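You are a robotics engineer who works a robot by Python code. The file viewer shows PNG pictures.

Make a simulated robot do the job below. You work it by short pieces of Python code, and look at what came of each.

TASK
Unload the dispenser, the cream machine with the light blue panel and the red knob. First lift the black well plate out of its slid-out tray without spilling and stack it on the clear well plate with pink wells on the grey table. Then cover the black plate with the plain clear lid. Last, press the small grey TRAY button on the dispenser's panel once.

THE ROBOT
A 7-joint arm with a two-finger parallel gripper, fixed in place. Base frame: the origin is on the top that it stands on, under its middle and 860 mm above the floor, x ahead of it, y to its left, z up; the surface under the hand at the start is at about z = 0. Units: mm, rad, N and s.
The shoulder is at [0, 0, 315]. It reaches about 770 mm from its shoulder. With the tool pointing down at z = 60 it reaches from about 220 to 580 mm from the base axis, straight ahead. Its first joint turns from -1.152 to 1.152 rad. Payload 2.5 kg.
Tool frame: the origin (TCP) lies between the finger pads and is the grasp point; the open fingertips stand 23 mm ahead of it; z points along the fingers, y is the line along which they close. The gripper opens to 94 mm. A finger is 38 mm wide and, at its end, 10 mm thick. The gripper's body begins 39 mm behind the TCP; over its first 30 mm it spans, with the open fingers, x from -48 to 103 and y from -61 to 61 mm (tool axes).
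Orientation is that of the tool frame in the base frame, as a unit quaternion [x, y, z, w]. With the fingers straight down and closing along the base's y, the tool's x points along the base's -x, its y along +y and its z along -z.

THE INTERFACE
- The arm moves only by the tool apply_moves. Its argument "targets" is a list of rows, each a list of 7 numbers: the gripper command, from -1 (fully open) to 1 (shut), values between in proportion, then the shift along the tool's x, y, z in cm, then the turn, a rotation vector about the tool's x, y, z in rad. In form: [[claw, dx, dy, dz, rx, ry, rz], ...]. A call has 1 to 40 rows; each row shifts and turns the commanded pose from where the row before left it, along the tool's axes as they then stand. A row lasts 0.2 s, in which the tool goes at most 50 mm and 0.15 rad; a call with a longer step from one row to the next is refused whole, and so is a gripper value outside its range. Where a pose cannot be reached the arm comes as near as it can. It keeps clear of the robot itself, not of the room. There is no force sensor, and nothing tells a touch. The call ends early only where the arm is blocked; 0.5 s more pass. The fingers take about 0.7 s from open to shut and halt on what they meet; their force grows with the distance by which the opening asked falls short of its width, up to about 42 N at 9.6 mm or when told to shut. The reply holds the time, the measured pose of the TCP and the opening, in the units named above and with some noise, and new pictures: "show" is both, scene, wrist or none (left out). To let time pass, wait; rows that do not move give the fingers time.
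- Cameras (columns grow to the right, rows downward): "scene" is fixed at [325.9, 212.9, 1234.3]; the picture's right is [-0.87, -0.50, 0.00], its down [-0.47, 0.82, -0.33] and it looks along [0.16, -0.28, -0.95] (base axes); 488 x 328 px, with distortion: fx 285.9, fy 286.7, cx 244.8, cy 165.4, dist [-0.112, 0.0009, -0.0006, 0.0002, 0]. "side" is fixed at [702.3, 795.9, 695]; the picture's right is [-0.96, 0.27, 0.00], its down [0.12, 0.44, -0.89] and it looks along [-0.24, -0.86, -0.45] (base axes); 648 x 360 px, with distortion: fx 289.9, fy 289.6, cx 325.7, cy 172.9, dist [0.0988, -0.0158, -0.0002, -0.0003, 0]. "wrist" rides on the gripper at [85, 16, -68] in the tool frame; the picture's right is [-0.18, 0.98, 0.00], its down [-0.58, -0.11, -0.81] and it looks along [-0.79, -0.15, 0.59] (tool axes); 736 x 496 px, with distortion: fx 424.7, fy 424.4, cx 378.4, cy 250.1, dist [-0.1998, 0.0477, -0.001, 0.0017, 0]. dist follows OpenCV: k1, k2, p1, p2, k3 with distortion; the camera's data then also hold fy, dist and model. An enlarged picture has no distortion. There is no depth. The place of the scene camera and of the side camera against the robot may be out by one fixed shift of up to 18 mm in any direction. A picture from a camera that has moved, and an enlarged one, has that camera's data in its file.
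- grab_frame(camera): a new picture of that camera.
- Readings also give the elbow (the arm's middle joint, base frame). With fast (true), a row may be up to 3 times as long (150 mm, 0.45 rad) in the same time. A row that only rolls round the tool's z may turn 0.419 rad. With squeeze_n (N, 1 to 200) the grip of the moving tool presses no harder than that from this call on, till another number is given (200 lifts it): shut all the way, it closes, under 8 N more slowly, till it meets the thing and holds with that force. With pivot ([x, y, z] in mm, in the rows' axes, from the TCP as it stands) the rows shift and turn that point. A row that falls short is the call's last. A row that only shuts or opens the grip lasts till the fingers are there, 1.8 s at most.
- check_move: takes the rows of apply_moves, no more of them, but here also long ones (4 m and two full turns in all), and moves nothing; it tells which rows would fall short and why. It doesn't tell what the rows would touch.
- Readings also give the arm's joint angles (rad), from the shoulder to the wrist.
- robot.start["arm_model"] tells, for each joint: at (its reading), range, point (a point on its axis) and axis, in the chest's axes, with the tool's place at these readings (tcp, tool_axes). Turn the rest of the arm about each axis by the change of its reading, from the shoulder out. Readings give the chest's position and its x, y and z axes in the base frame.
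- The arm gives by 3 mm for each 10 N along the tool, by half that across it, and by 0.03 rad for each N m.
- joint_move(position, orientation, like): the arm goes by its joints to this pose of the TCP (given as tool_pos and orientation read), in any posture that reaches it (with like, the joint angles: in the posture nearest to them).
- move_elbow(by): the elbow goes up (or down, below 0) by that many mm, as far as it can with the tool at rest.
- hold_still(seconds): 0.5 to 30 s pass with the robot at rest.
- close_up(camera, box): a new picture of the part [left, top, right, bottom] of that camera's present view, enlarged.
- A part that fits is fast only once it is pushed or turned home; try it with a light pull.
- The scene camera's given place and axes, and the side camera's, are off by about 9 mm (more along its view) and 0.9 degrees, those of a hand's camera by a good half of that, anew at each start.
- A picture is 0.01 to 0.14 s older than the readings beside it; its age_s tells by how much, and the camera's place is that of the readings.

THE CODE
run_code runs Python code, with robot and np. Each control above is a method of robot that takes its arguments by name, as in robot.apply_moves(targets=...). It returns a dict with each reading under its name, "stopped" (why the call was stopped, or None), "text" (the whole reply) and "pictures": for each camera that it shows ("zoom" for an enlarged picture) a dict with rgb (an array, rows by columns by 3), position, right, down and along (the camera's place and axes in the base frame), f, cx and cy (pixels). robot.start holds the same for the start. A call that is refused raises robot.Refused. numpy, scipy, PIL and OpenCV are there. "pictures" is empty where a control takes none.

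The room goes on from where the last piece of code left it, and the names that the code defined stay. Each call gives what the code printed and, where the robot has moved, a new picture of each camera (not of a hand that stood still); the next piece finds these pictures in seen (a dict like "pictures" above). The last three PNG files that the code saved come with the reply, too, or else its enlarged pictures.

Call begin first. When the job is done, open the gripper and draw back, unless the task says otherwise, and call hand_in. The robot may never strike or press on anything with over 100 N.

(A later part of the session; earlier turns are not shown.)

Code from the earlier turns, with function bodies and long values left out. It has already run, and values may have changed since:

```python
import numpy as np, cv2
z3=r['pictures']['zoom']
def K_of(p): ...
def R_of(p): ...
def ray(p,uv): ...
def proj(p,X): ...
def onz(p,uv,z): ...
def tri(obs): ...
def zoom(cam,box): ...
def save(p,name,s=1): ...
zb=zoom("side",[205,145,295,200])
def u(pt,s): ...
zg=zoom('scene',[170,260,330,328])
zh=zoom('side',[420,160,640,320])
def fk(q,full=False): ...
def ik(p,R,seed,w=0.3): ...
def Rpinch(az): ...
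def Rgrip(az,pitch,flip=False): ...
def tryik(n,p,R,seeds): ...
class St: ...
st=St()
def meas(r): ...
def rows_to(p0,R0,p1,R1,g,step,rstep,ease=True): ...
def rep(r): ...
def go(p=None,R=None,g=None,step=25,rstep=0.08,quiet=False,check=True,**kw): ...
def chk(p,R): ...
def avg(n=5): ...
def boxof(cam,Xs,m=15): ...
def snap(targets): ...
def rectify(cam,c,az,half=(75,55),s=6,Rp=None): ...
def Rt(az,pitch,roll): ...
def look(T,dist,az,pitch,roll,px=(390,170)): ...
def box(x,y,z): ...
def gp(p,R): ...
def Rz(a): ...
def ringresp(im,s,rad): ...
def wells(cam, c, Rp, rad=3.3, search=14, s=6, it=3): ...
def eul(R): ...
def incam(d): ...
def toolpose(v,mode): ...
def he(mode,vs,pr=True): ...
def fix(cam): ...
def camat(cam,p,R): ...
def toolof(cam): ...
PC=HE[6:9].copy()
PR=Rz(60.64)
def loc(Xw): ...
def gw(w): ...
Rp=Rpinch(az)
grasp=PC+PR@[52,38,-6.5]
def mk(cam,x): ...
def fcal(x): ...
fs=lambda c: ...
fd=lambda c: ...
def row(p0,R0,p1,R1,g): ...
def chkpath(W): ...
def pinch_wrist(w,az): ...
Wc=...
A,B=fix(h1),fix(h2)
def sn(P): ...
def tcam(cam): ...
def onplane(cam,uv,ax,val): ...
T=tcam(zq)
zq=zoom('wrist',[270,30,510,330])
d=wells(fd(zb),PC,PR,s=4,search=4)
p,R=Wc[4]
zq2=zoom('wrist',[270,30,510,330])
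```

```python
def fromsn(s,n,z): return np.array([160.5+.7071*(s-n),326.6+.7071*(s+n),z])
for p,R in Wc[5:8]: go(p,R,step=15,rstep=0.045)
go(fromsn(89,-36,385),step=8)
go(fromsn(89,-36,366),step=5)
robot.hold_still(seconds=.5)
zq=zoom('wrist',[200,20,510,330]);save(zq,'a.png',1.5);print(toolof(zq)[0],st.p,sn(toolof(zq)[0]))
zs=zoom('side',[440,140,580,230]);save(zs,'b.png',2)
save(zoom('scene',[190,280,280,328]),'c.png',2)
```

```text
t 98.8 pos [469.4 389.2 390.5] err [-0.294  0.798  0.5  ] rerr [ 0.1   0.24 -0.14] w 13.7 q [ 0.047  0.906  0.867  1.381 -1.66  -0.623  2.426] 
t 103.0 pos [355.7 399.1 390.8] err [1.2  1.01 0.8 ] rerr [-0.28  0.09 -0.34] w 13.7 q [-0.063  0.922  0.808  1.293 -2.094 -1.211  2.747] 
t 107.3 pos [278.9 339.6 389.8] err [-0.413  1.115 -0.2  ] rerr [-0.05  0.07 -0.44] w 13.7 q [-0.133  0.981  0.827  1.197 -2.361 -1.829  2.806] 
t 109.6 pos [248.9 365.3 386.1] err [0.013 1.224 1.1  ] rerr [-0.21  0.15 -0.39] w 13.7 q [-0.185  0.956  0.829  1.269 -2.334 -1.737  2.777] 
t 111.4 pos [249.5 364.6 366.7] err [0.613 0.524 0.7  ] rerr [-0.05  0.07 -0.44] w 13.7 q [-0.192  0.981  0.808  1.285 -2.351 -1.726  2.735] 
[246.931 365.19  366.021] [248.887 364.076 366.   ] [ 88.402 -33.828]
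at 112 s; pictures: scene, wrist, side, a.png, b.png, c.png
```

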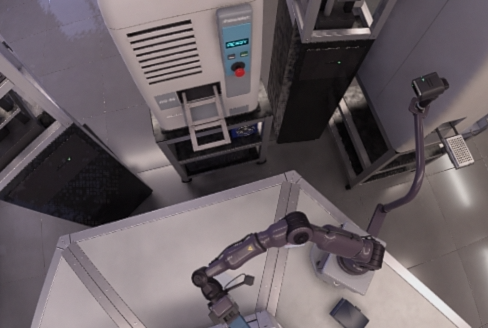

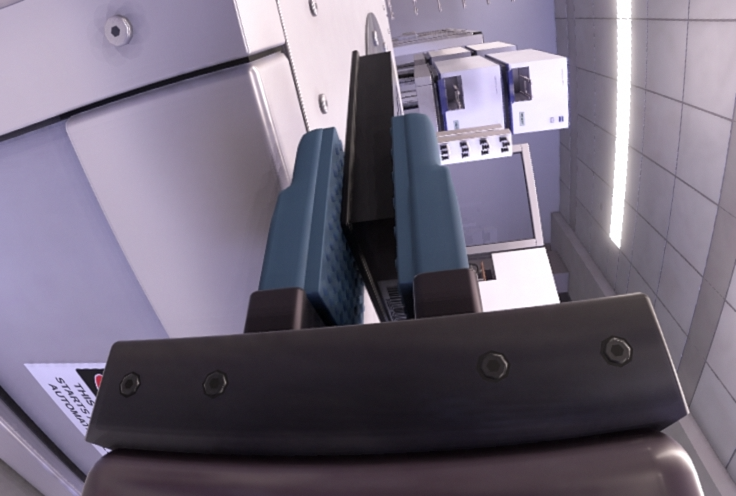

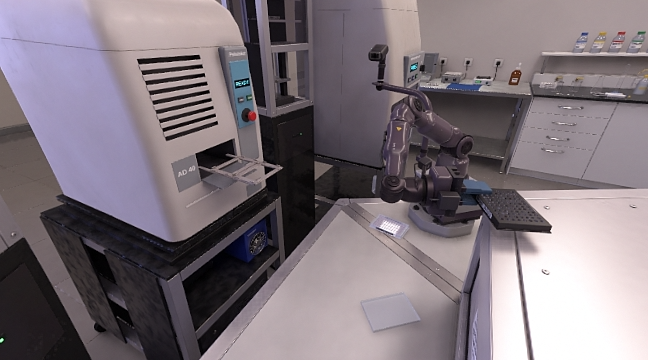

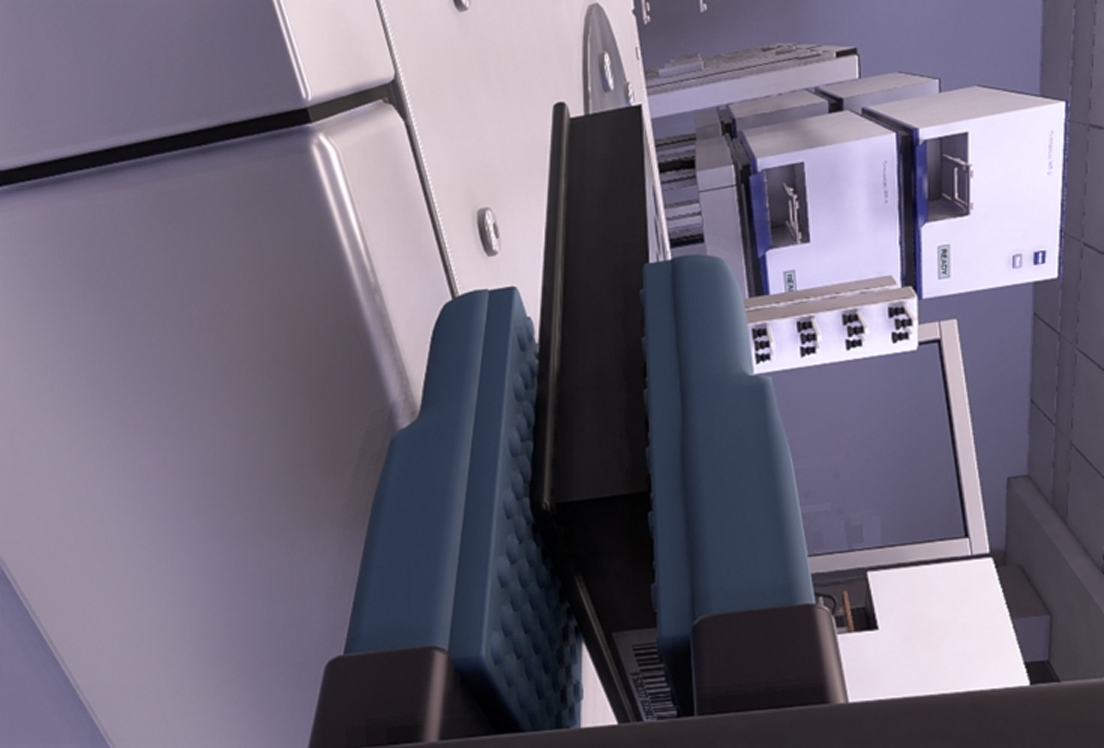

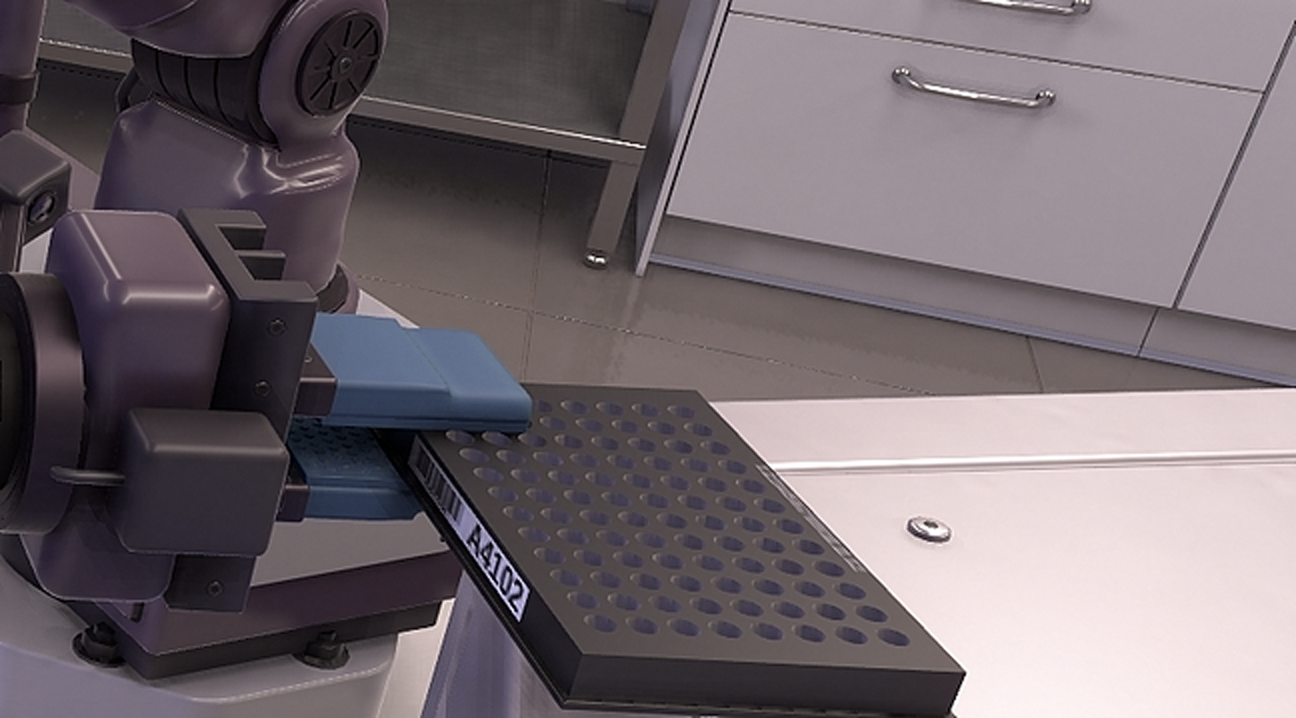

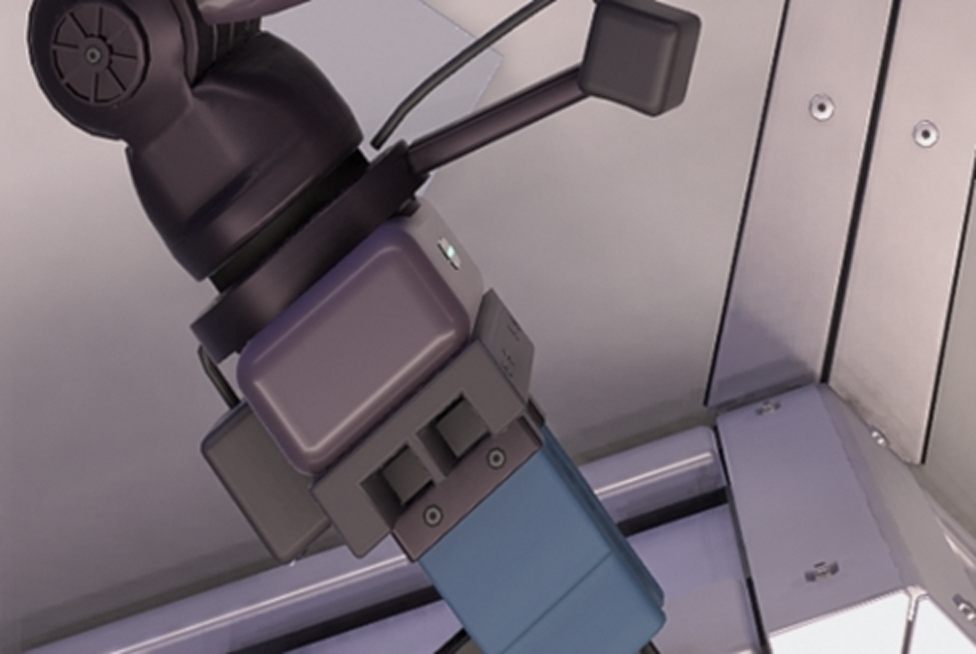

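```python
Cq=fix(zq)
for n,a,b,c in [('rivet2',(560,479),(598,374),(494,230)),('edge corner',(223,328),(454,158),(307,106)),('inner',(378,295),(505,146),(395,80))]:
    Xw,e=tri([(A,u(a,1.5)),(B,u(b,1.5)),(Cq,u(c,1.5))]);print(n,Xw,e,sn(Xw))
pt,Rt_=toolof(zq)
print('finger corner',sn(pt+Rt_@[-19,-7,23]),'body',sn(pt+Rt_@[-50,0,-39]),'plate centre',sn(pt+Rt_@[-52,0,37]))
for z in (333,334,335): print(z,sn(onz(Cq,u((307,106),1.5),z)))
cexp=st.p+st.R@[-52,7.2,37];d=wells(fd(zs),cexp,Rz(250),s=4,search=8);print(len(d['idx']),d['err'],d['c'],eul(d['R']),cexp)
# side camera referred to the held plate
dz=cexp-d['c'];o=fd(zh);o['position']=o['position']+dz
print(tri([(o,u((523,139),2)),(fs(zg),u((632,532),2))]))
print(tri([(o,u((702,243),2)),(A,u((560,479),1.5))]),tri([(o,u((757,209),2)),(A,u((524,168),1.5))]))
```

```text
rivet2 [156.886 427.458 336.146] [0.4, 0.4, 0.8] [68.761 73.872]
edge corner [189.975 352.515 333.426] [0.4, 0.3, 0.7] [39.166 -2.517]
inner [160.781 379.806 333.587] [0.3, 0.1, 0.4] [37.821 37.423]
finger corner [96.041 -4.995] body [150.112 -48.413] plate centre [120.224  21.491]
333 [38.946 -3.353]
334 [38.973 -5.979]
335 [38.999 -8.605]
85 0.1048095945716239 [235.826 441.337 379.307] [-110.43    -0.02    -0.069] [231.904 425.595 373.2  ]
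(array([164.259, 323.298, 339.819]), [3.9, 3.9])
(array([162.182, 421.109, 340.378]), [0.8, 0.8]) (array([113.166, 406.14 , 340.538]), [0.6, 0.6])
at 112 s; pictures: none, as the robot has not moved
```

```python
go(fromsn(89,-38.5,366),quiet=True)
go(fromsn(89,-38.5,347),step=3)
def gray(p): return cv2.cvtColor(p['rgb'],cv2.COLOR_RGB2GRAY).astype(np.float32)
def shift(a,b,roi):
    x0,y0,x1,y1=roi;t=gray(a)[y0:y1,x0:x1];m=cv2.matchTemplate(gray(b),t,cv2.TM_CCOEFF_NORMED);_,mx,_,(x,y)=cv2.minMaxLoc(m)
    dx=(m[y,x+1]-m[y,x-1])/2/(2*m[y,x]-m[y,x+1]-m[y,x-1]);dy=(m[y+1,x]-m[y-1,x])/2/(2*m[y,x]-m[y+1,x]-m[y-1,x]);return np.array([x+dx-x0,y+dy-y0]),mx
bx=[260,10,420,118];robot.hold_still(seconds=.5)
ref=zoom('wrist',bx);save(ref,'a.png',1.5)
c0=proj(fix(ref),[190,352.5,333.4])[0];print(c0,proj(fix(ref),[190,352.5,334.4])[0]-c0)
```

```text
t 114.8 pos [251.1 364.9 347.7] err [0.445 2.591 0.7  ] rerr [-0.21  0.15 -0.39] w 13.7 q [-0.185  1.019  0.808  1.292 -2.384 -1.712  2.705] 
[251.006 156.456] [13.163 -2.738]
at 115 s; pictures: scene, wrist, side, a.png
```

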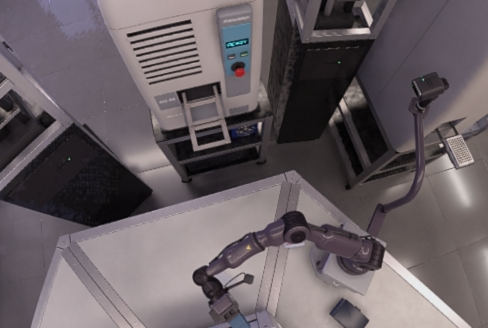

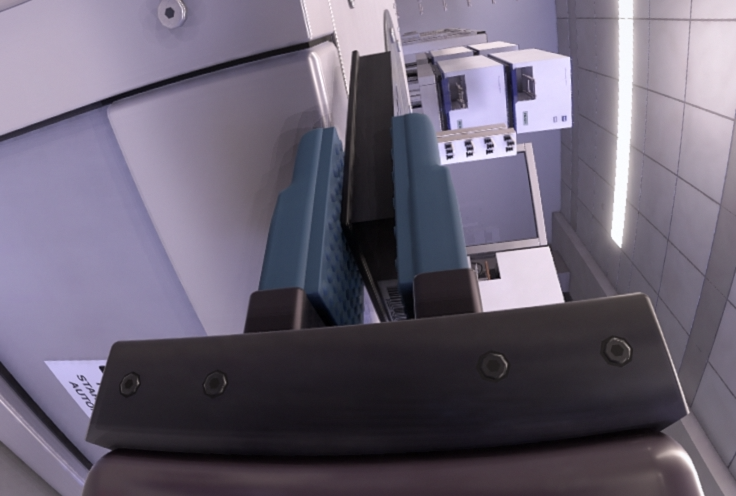

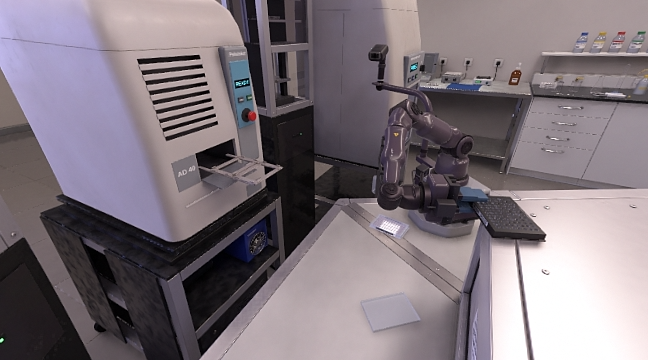

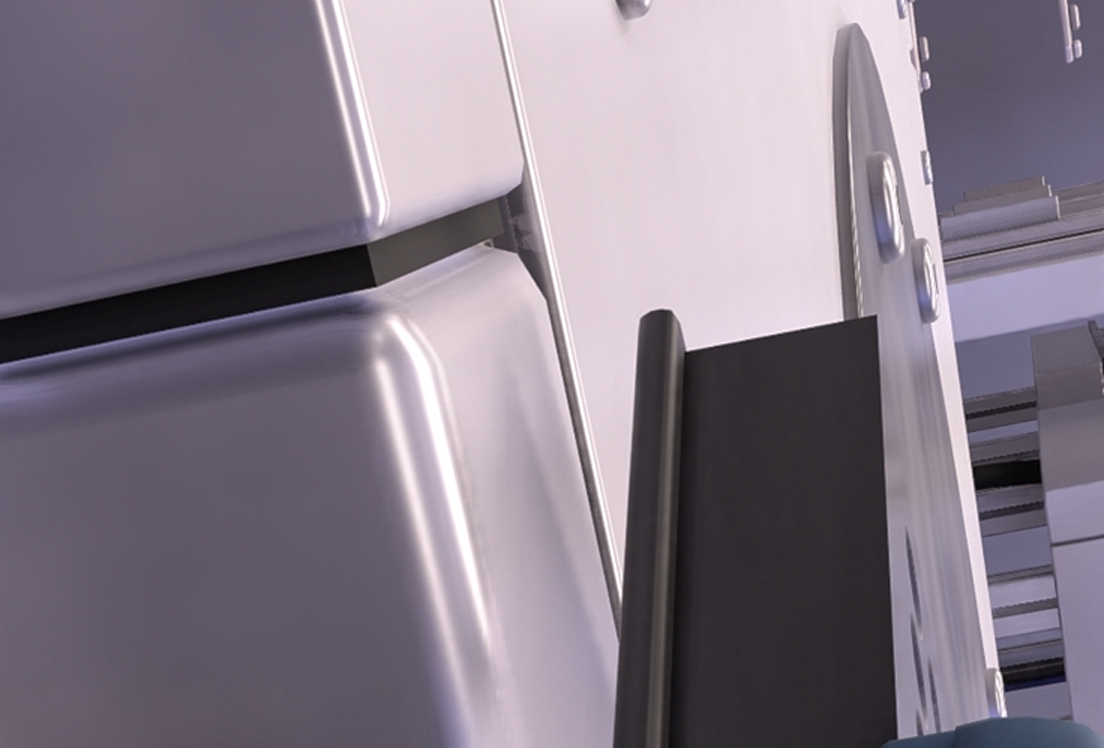

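```python
prev=0
for i in range(8):
    go(st.p-[0,0,1],quiet=True);r=robot.hold_still(seconds=.5)
    z=zoom('wrist',bx);s,m=shift(ref,z,(190,110,290,250));s2,_=shift(ref,z,(460,190,590,300))
    dzz=s[0]/13.2;print(st.p[2],r['tool_pos'][2],s,round(m,2),'down',round(dzz,2),'step',round(dzz-prev,2),'plate',s2)
    if dzz-prev<0.55 and i>2: break
    prev=dzz
save(z,'a.png',1.5);save(zoom('side',[450,170,570,250]),'b.png',2)
```

```text
346.0 347.2 [15.499 -2.978] 1.0 down 1.17 step 1.17 plate [ 0.323 -0.003]
345.0 346.4 [31.092 -6.073] 1.0 down 2.36 step 1.18 plate [0.294 0.014]
344.0 343.8 [46.58  -9.264] 0.99 down 3.53 step 1.17 plate [0.126 0.031]
343.0 342.2 [ 61.952 -12.407] 0.98 down 4.69 step 1.16 plate [-0.036  0.043]
342.0 341.5 [ 76.831 -16.672] 0.98 down 5.82 step 1.13 plate [0.039 0.043]
341.0 341.5 [ 75.653 -16.431] 0.97 down 5.73 step -0.09 plate [-0.027  0.046]
at 121 s; pictures: scene, wrist, side, a.png, b.png
```

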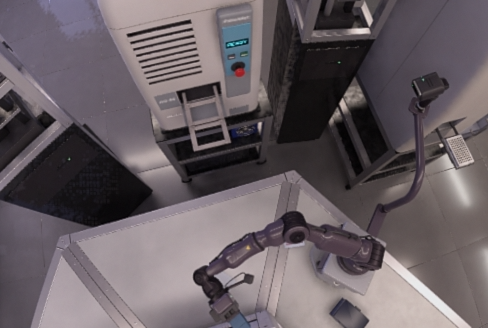

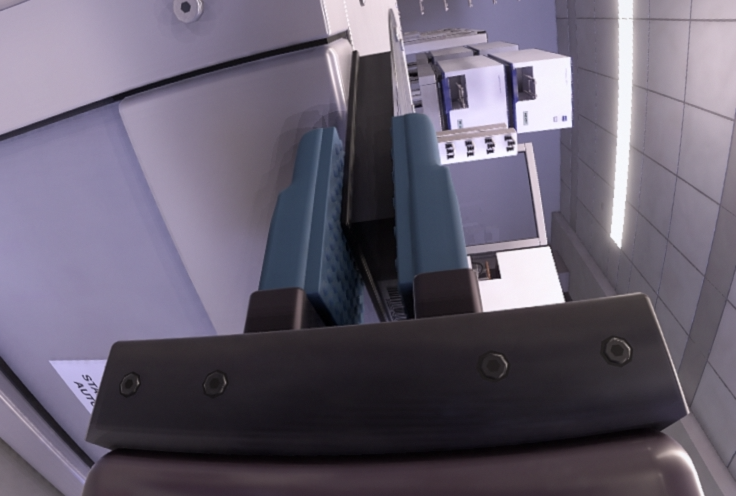

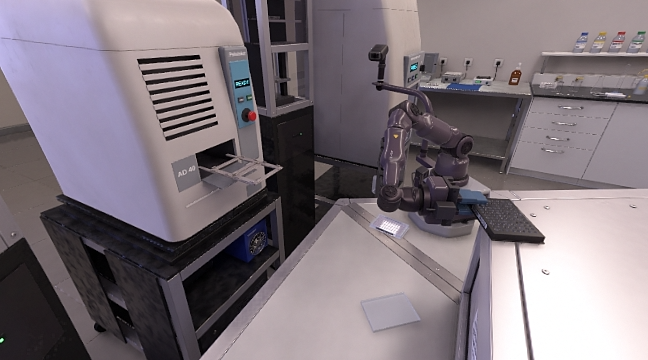

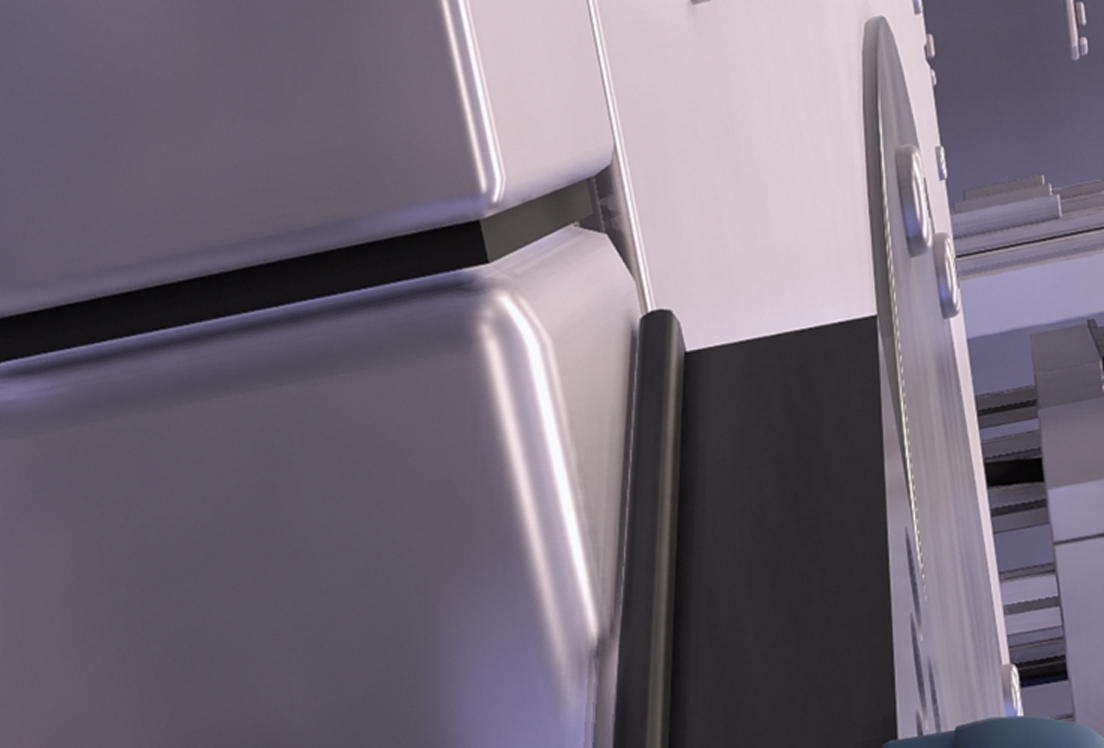

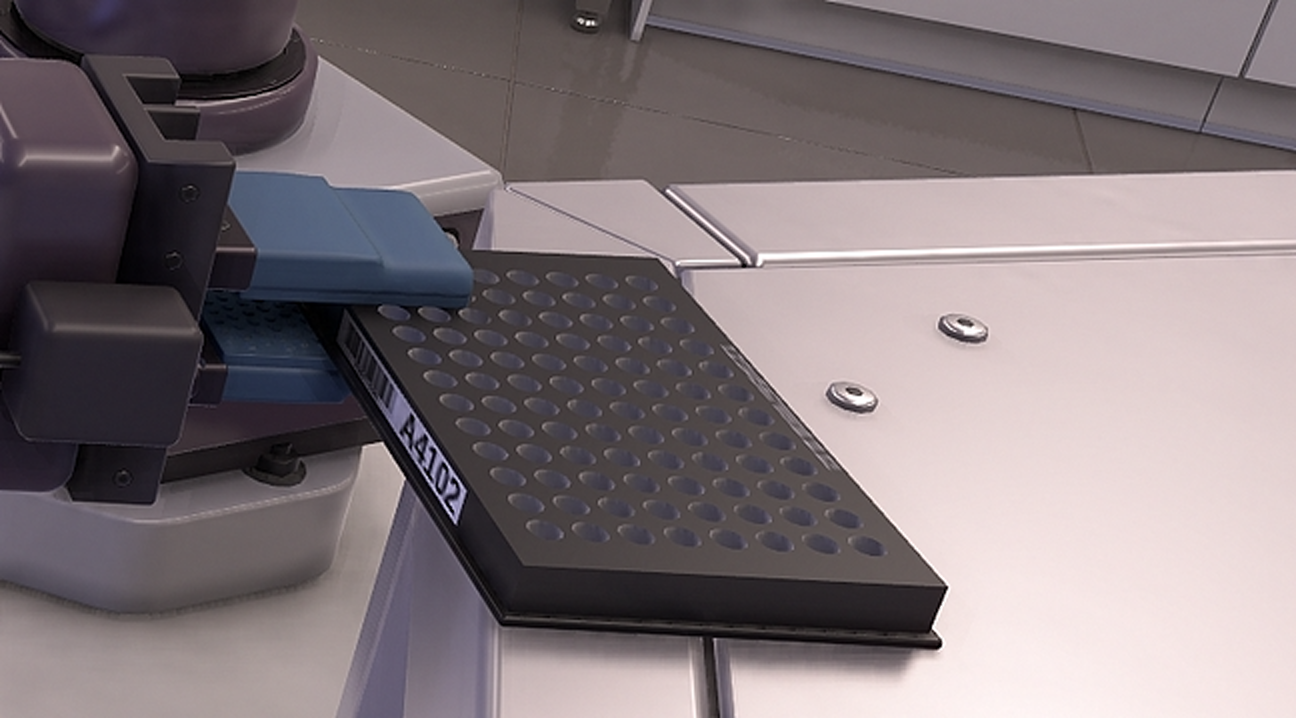

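```python
go(st.p+[0,0,0.7],quiet=True)
go(g=1,squeeze_n=5)
go(g=gw(19))
robot.hold_still(seconds=1)
z=zoom('wrist',bx);print(shift(ref,z,(190,110,290,250)),shift(ref,z,(460,190,590,300)))
save(zoom('wrist',[270,30,510,330]),'a.png',1.5);save(zoom('side',[450,170,570,250]),'b.png',2)
```

```text
t 121.6 pos [251.2 363.9 341.3] err [ 0.545  1.591 -0.4  ] rerr [-0.09  0.13  0.08] w 14.1 q [-0.192  1.031  0.801  1.286 -2.391 -1.717  2.693] 
t 122.5 pos [251.1 364.  341.2] err [ 0.445  1.691 -0.5  ] rerr [-0.09  0.13  0.08] w 18.8 q [-0.192  1.031  0.801  1.286 -2.391 -1.717  2.693] 
(array([ 80.842, -16.135], dtype=float32), 0.978807806968689) (array([ 0.673, -0.144], dtype=float32), 0.9642791748046875)
at 124 s; pictures: scene, wrist, side, a.png, b.png
```

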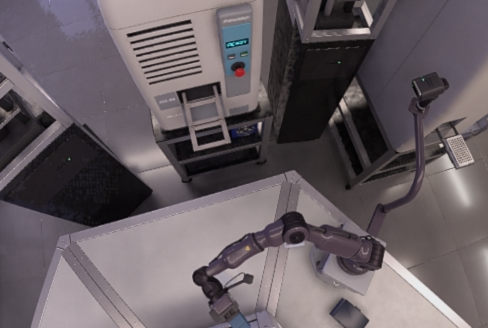

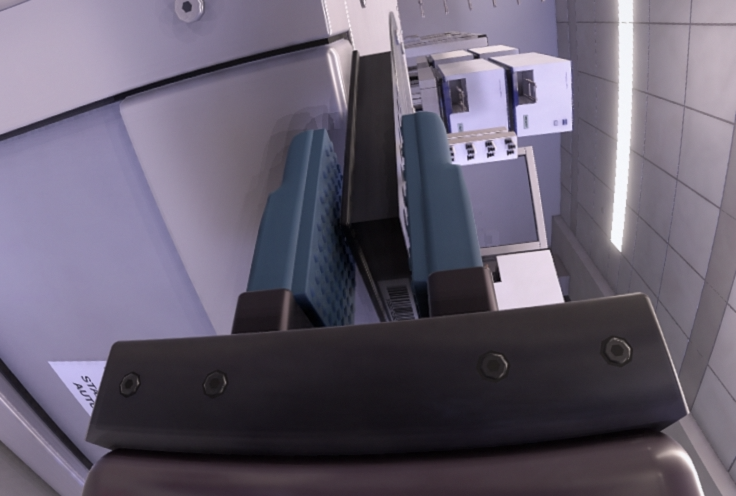

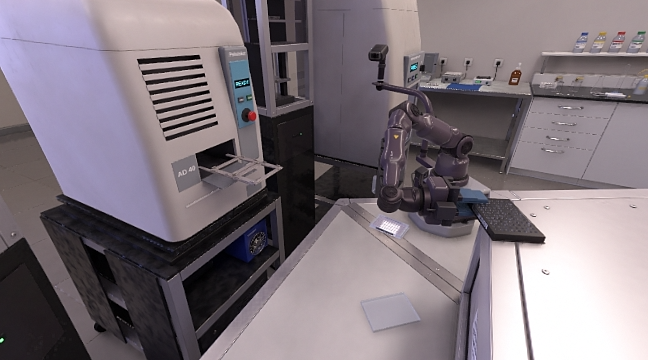

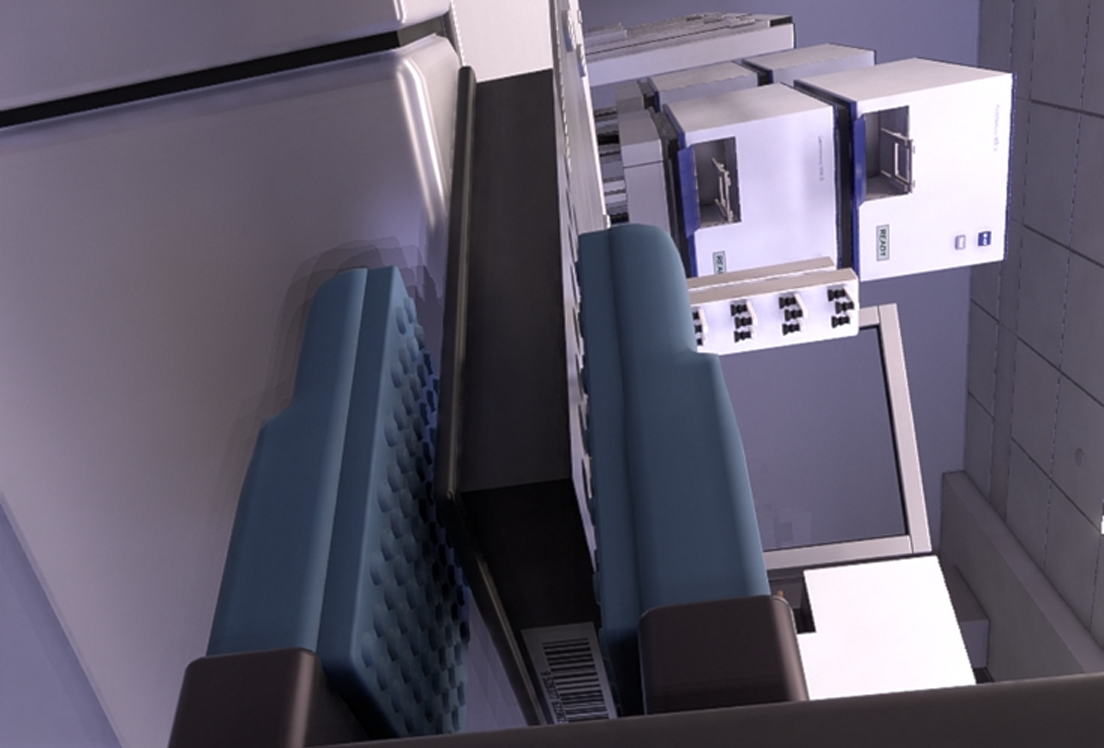

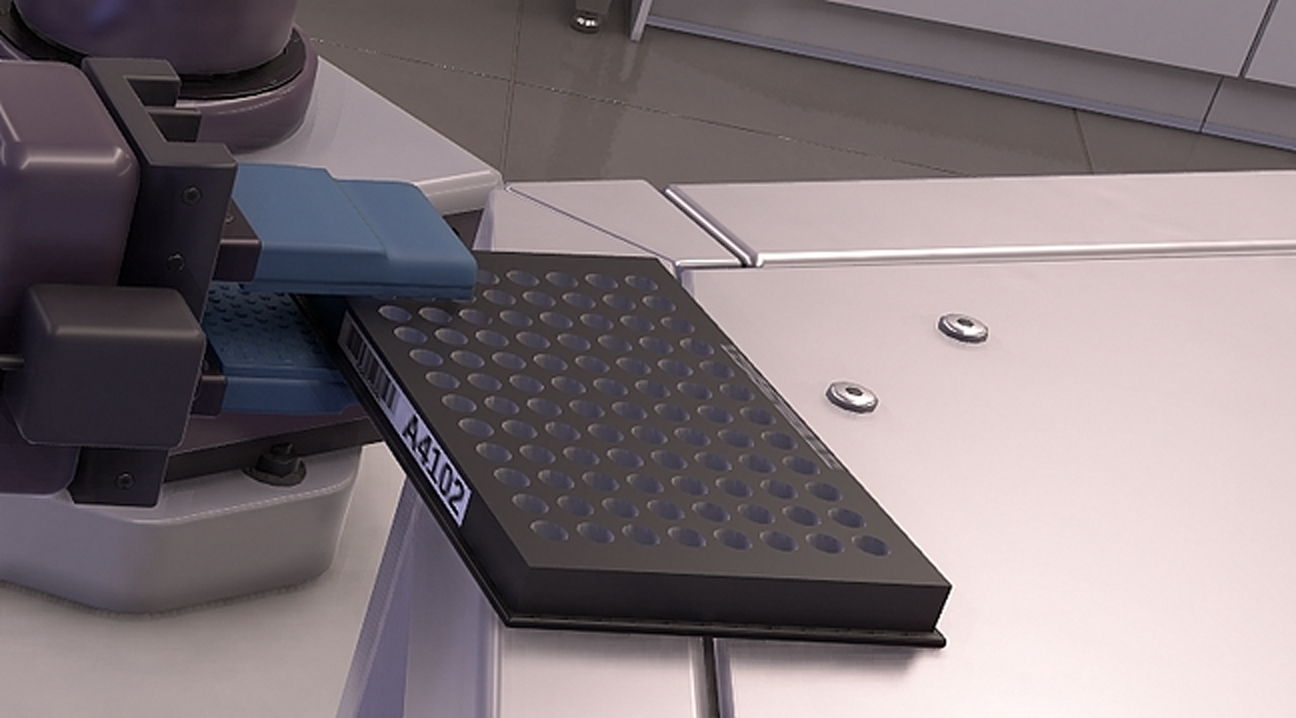

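```python
go(g=gw(36),squeeze_n=200)
go(st.p-st.R[:,2]*55,step=8)
go(st.p+[0,0,90],step=20,quiet=True)
go(*pinch_wrist([440,240,440],120),step=30,rstep=0.1,quiet=True)
go(*pinch_wrist([420,180,450],70),g=-1,step=30,rstep=0.1,quiet=True)
go(*pinch_wrist([400,120,450],20),step=30,rstep=0.1)
q,e=ik(np.array([430,170,380.]),Rgrip(30,90),[-.4,.5,0,1.2,0,1.4,0]);print(q,e)
chk([430,170,380.],Rgrip(30,90))
```

```text
t 124.1 pos [251.2 364.  341.2] err [ 0.545  1.691 -0.5  ] rerr [-0.09  0.13  0.08] w 36.0 q [-0.192  1.031  0.801  1.286 -2.391 -1.717  2.693] 
t 126.5 pos [302.4 344.6 340. ] err [ 0.062  1.103 -1.7  ] rerr [-0.05  0.07  0.01] w 36.0 q [-0.188  1.122  0.782  1.065 -2.429 -1.868  2.768] 
t 137.2 pos [559.8 177.8 452.2] err [-0.887 -0.685  2.2  ] rerr [0.17 0.38 0.04] w 94.0 q [ 0.016  0.436  0.398  1.689 -0.002 -0.52   1.412] 
[-0.365  0.476  0.017  1.247 -0.008  1.419 -0.142] 8.780157406059892e-05
every row is in reach
at 137 s; pictures: scene, wrist, side
```

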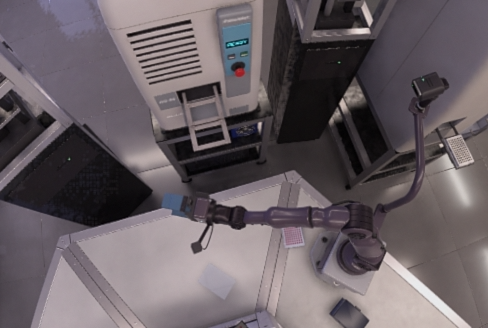

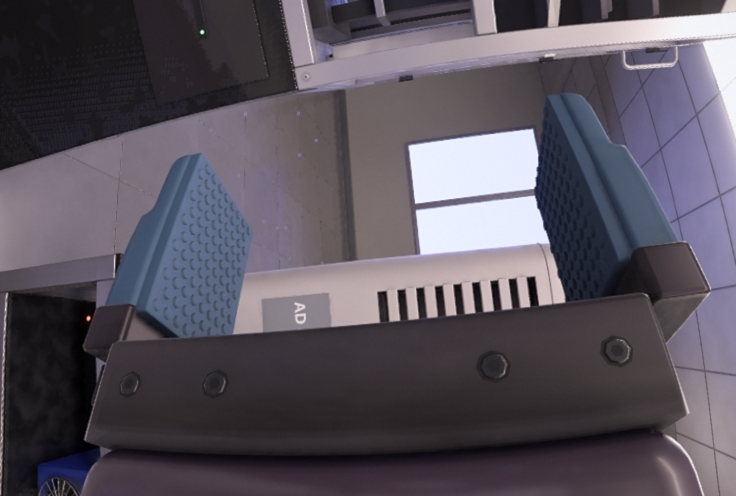

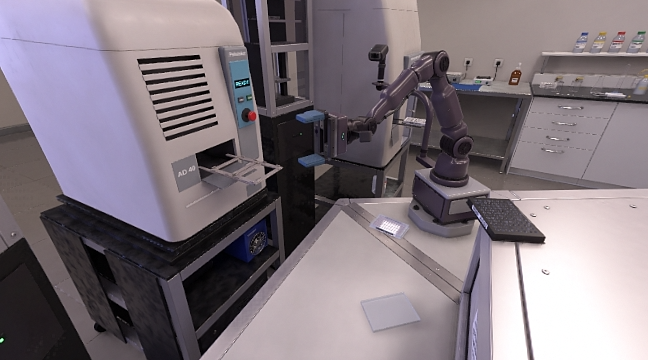

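```python
go([430,170,380.],Rgrip(30,90),step=30,rstep=0.1)
CC=np.array([215.3,3,14.4])
p,R=look(CC,250,128,90,0);print(p)
go([370,20,250],Rgrip(90,90),step=35,rstep=0.12)
chkpath([(p,R),([225,-8,75],R),([215.3,3,55],R),([215.3,3,38],R)])
go(p,R)
CB=lambda c,Rp:c+np.array(box((-66,66),(-45,45),(0,-15)))@Rp.T
v=snap({'clear':CB(CC,Rz(-52))});cv_=[v];save(v['z']['clear'],'a.png',1.5)
```

```text
t 142.9 pos [430.4 169.5 380.2] err [ 0.4 -0.5  0.2] rerr [ 0.03 -0.11  0.13] w 94.0 q [ 0.337  0.92   1.496  1.251 -0.932  1.703  0.408] 
[260.184 -68.525 128.97 ]
t 145.9 pos [370.   21.1 249.6] err [ 0.   1.1 -0.4] rerr [ 0.41 -0.24 -0.16] w 94.0 q [ 0.97   1.199  1.663  1.939 -1.189  1.513 -0.593] 
every row is in reach
t 150.6 pos [261.1 -67.2 129.2] err [0.916 1.325 0.23 ] rerr [ 0.05 -0.15 -0.21] w 94.0 q [ 0.841  0.515  0.634  2.403 -0.784  0.421 -1.768]
at 151 s; pictures: scene, wrist, side, a.png
```

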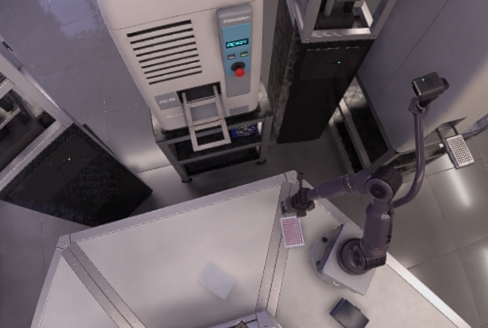

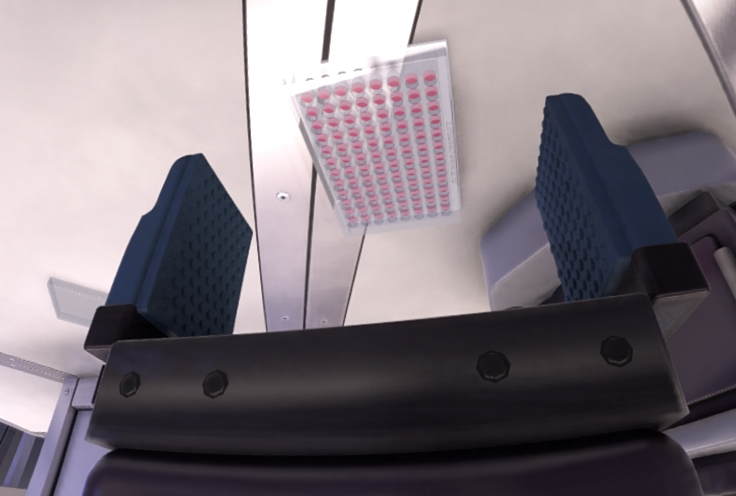

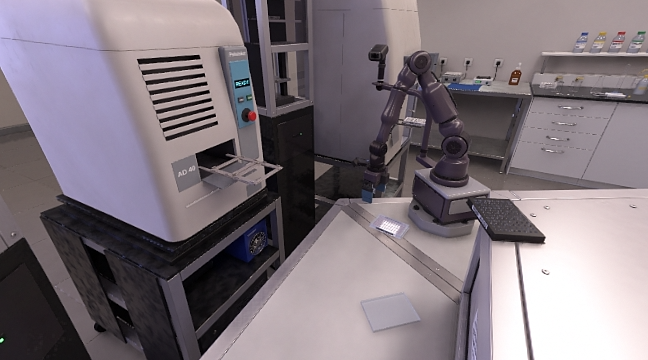

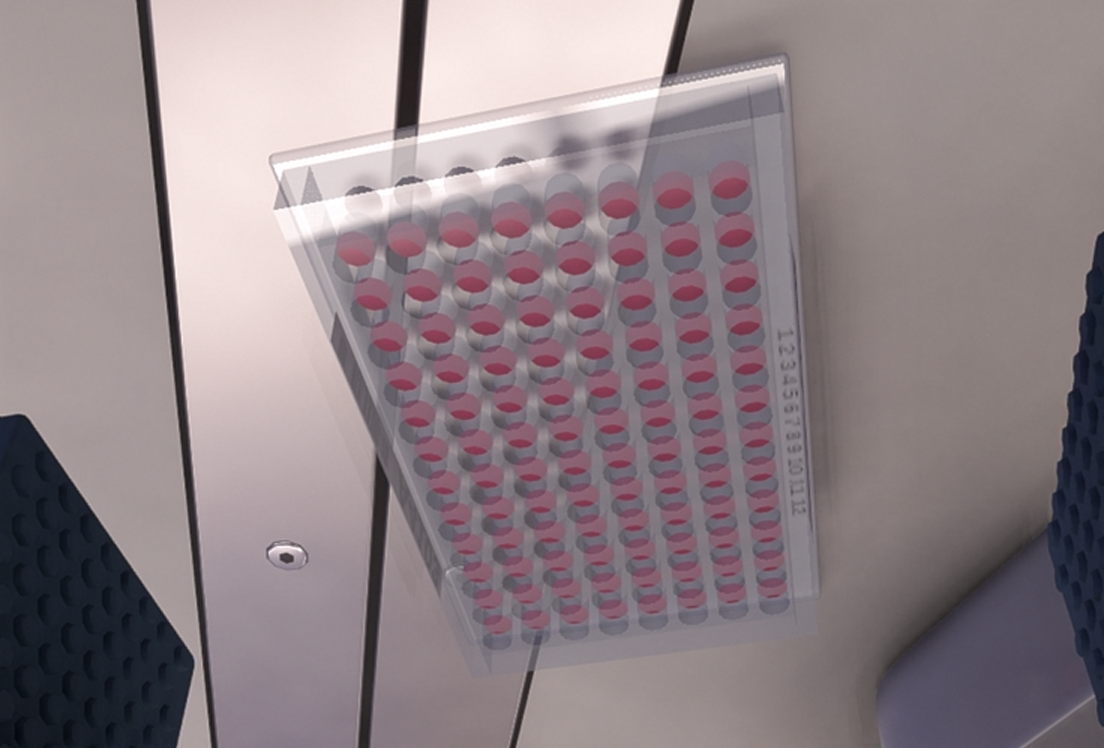

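```python
go([238,-28,85],Rgrip(128,90),step=15)
v=snap({'clear':CB(CC,Rz(-52))});cv_.append(v)
p,R=look(CC,240,180,100,0);print(p)
go([280,-20,120],Rgrip(150,90),quiet=True)
chkpath([(p,R)])
go(p,R)
v=snap({'clear':CB(CC,Rz(-52))});cv_.append(v)
ims=[]
for v in cv_:
    row_=[]
    for z,h in ((14.4,(61.8,40.7)),(1.2,(63.9,42.75))):
        im=rectify(fix(v['z']['clear']),[CC[0],CC[1],z],-52,s=4).copy()
        for sx in(-1,1):
            for sy in (-1,1): cv2.drawMarker(im,(int(round((75+sx*h[0])*4)),int(round((55+sy*h[1])*4))),(0,255,0),cv2.MARKER_CROSS,14,1)
        row_.append(im)
    ims.append(np.hstack(row_))
    d=wells(fix(v['z']['clear']),CC,Rz(-52),search=2.5);print(len(d['idx']),d['err'],d['c'],eul(d['R']))
save(np.vstack(ims),'a.png')
```

```text
t 153.2 pos [236.9 -26.7  84. ] err [-1.1  1.3 -1. ] rerr [-0.05 -0.1  -0.21] w 94.0 q [ 0.363  0.59   0.257  2.487 -1.077  0.159 -1.307] 
[272.736  -4.679 133.45 ]
every row is in reach
t 158.4 pos [272.1  -2.8 133.3] err [-0.636  1.879 -0.15 ] rerr [0.11 0.24 0.01] w 94.0 q [ 0.614  0.461  0.635  2.494 -1.236  0.272 -1.991] 
88 0.0474172452008014 [213.869   6.926   9.462] [-51.911  -0.021  -0.06 ]
87 0.053482628062190826 [213.765   7.612   9.748] [-51.899  -0.088   0.049]
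78 0.0919822346051647 [208.539   2.794  10.667] [-51.911   0.095   0.049]
at 159 s; pictures: scene, wrist, side, a.png
```

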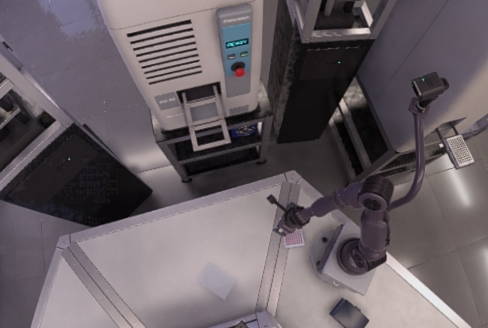

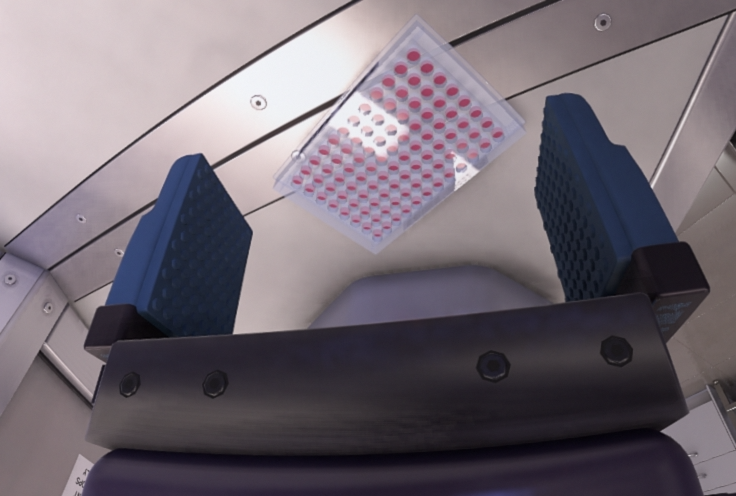

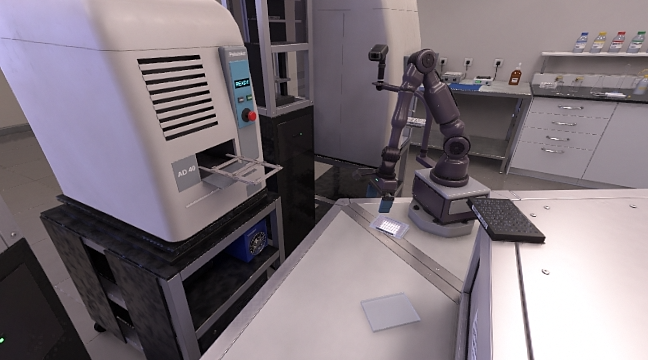

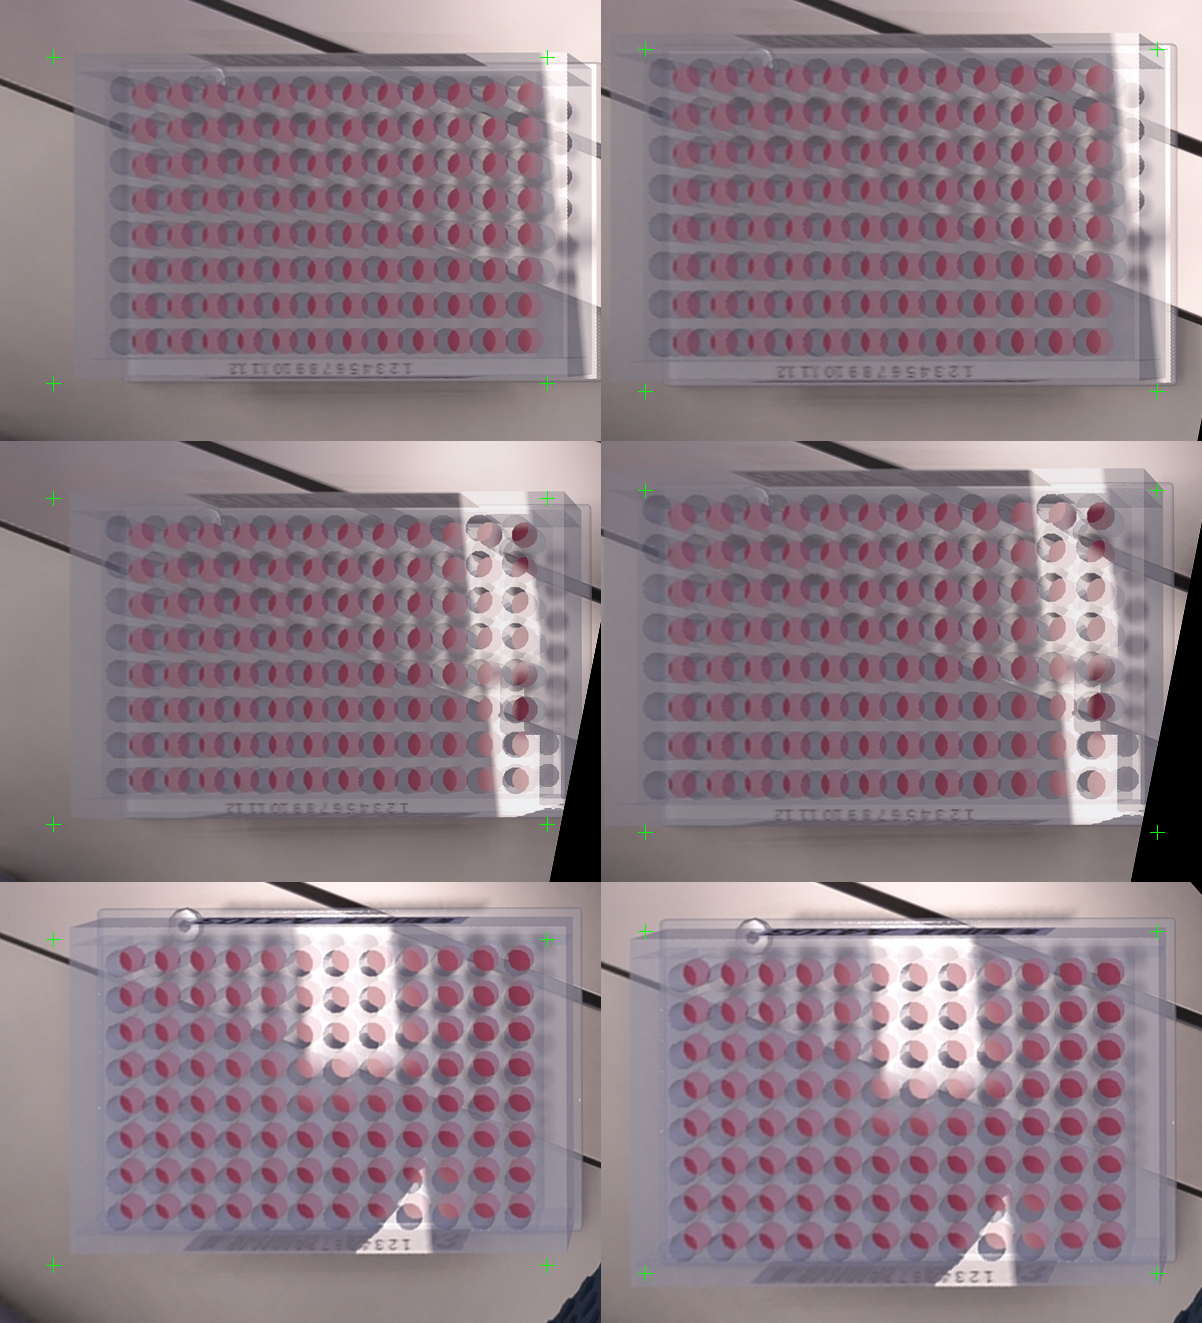

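```python
cs=[]
for v in cv_:
    for mode in ('cam','all'):
        cam=camat(v['z']['clear'],*toolpose(v,mode))
        d=wells(cam,[219.6,0.4,9.7],Rz(-51.9),search=1.5);print(mode,len(d['idx']),round(d['err'],2),d['c'],eul(d['R']))
        if mode=='all': cs.append(d['c'])
CC=np.r_[np.mean(cs,0)[:2],14.4];CRot=Rz(-51.9);print(CC)
go([320,20,150],Rgrip(120,90),step=30,rstep=0.12,quiet=True)
go([340,120,150],Rgrip(60,90),step=30,rstep=0.12)
LC=np.mean([onz(fs(z3),a,8) for a in [(123,192),(193,240),(162,293),(91,243)]],0);print(LC)
p,R=look(LC,250,60,90,0);print(p,sn(p),np.max([sn(g)[1] for g in gp(p,R)]))
go(p,R)
v=snap({'lid':CB(LC,Rz(-2))});lv=[v];save(v['z']['lid'],'a.png',1.5);print(st.last['elbow'])
```

```text
cam 96 0.05 [219.431  -0.174   9.486] [-51.912  -0.024  -0.068]
all 96 0.05 [220.069   0.336   9.606] [-51.795   0.01   -0.097]
cam 95 0.07 [219.338   0.498   9.802] [-51.896  -0.087   0.041]
all 95 0.07 [219.808   0.359   9.577] [-51.781  -0.037  -0.072]
cam 96 0.09 [221.147   1.273  10.61 ] [-51.901   0.094   0.021]
all 96 0.09 [220.66    1.253   9.88 ] [-51.864   0.045   0.093]
[220.179   0.649  14.4  ]
t 164.8 pos [340.  120.7 150.6] err [0.  0.7 0.6] rerr [-0.  0.  0.] w 94.0 q [ 0.021  0.574  0.431  2.042 -0.408  0.609 -0.358] 
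[384.382 330.964   8.   ]
[334.879 262.554 122.57 ] [  78.017 -168.59 ] -97.2461185861236
t 167.1 pos [334.3 264.1 123.6] err [-0.579  1.546  1.03 ] rerr [-0.16  0.04  0.  ] w 94.0 q [-0.375  0.784  0.387  1.751 -0.429  0.695 -0.051] 
[211.1, 94.4, 511.3]
at 168 s; pictures: scene, wrist, side, a.png
```

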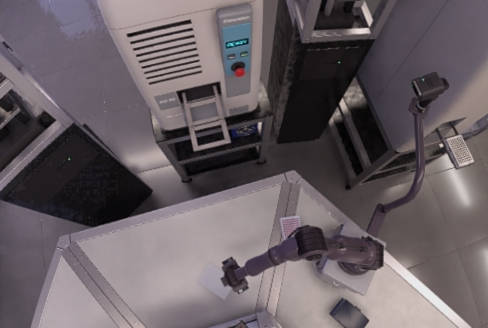

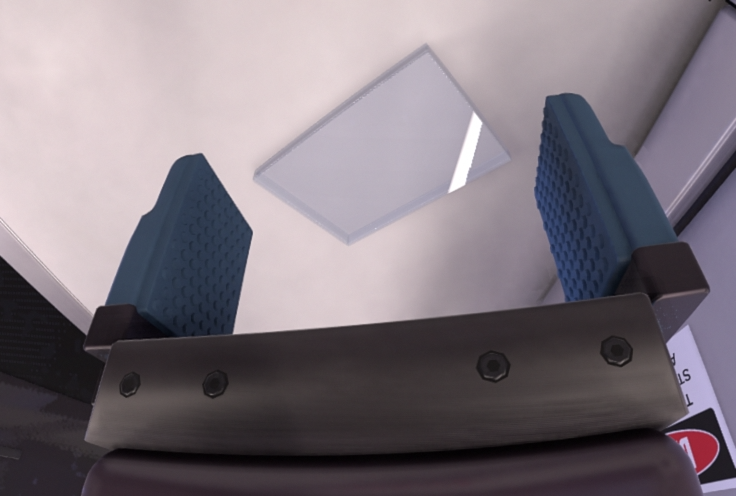

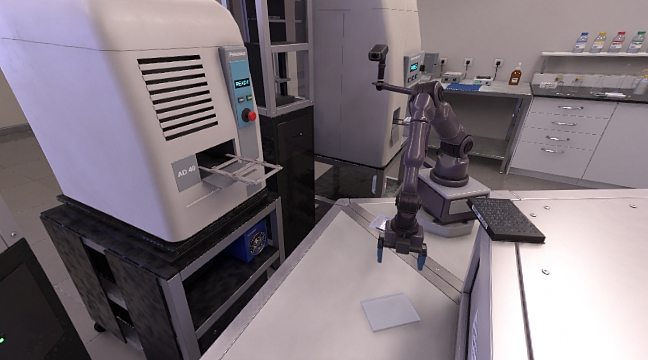

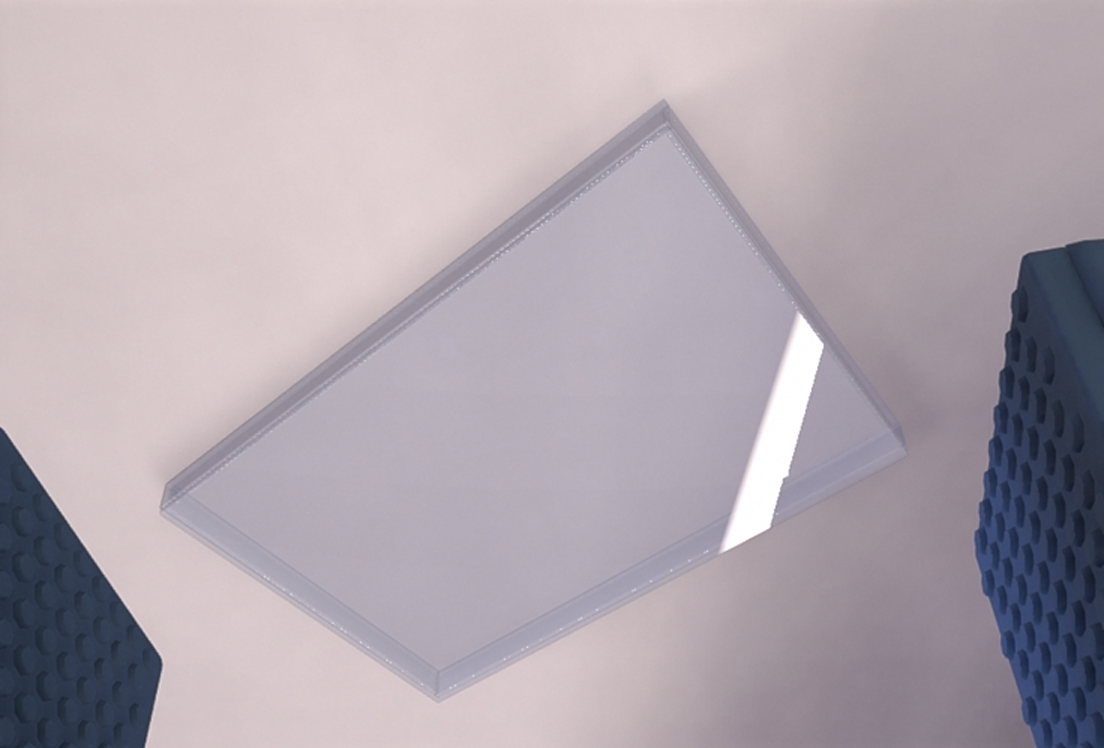

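```python
HC=fromsn(120,19,349)
go([330,230,440],Rgrip(70,90),step=35,quiet=True)
p,R=look(HC,220,70,90,0);print(p);chkpath([(p,R),(HC+[0,0,60],R),(HC+[0,0,12],R)])
go(p,R)
v=snap({'black':CB(HC,Rz(250))});hv=[v];save(v['z']['black'],'a.png',1.5)
for mode in ('cam','all'):
    d=wells(camat(v['z']['black'],*toolpose(v,mode)),HC,Rz(250),search=6);print(mode,len(d['idx']),round(d['err'],2),d['c'],eul(d['R']),sn(d['c']))
```

```text
[204.763 366.964 441.662]
every row is in reach
t 173.7 pos [204.4 368.4 443. ] err [-0.363  1.436  1.338] rerr [ 0.23 -0.12 -0.36] w 94.0 q [-0.545  0.386  0.747  1.274 -0.26   1.571  0.037] 
cam 96 0.17 [233.193 425.663 349.906] [-110.173    0.02     0.118] [121.449  18.646]
all 96 0.17 [234.083 425.599 349.269] [-109.951   -0.15     0.182] [122.032  17.972]
at 174 s; pictures: scene, wrist, side, a.png
```

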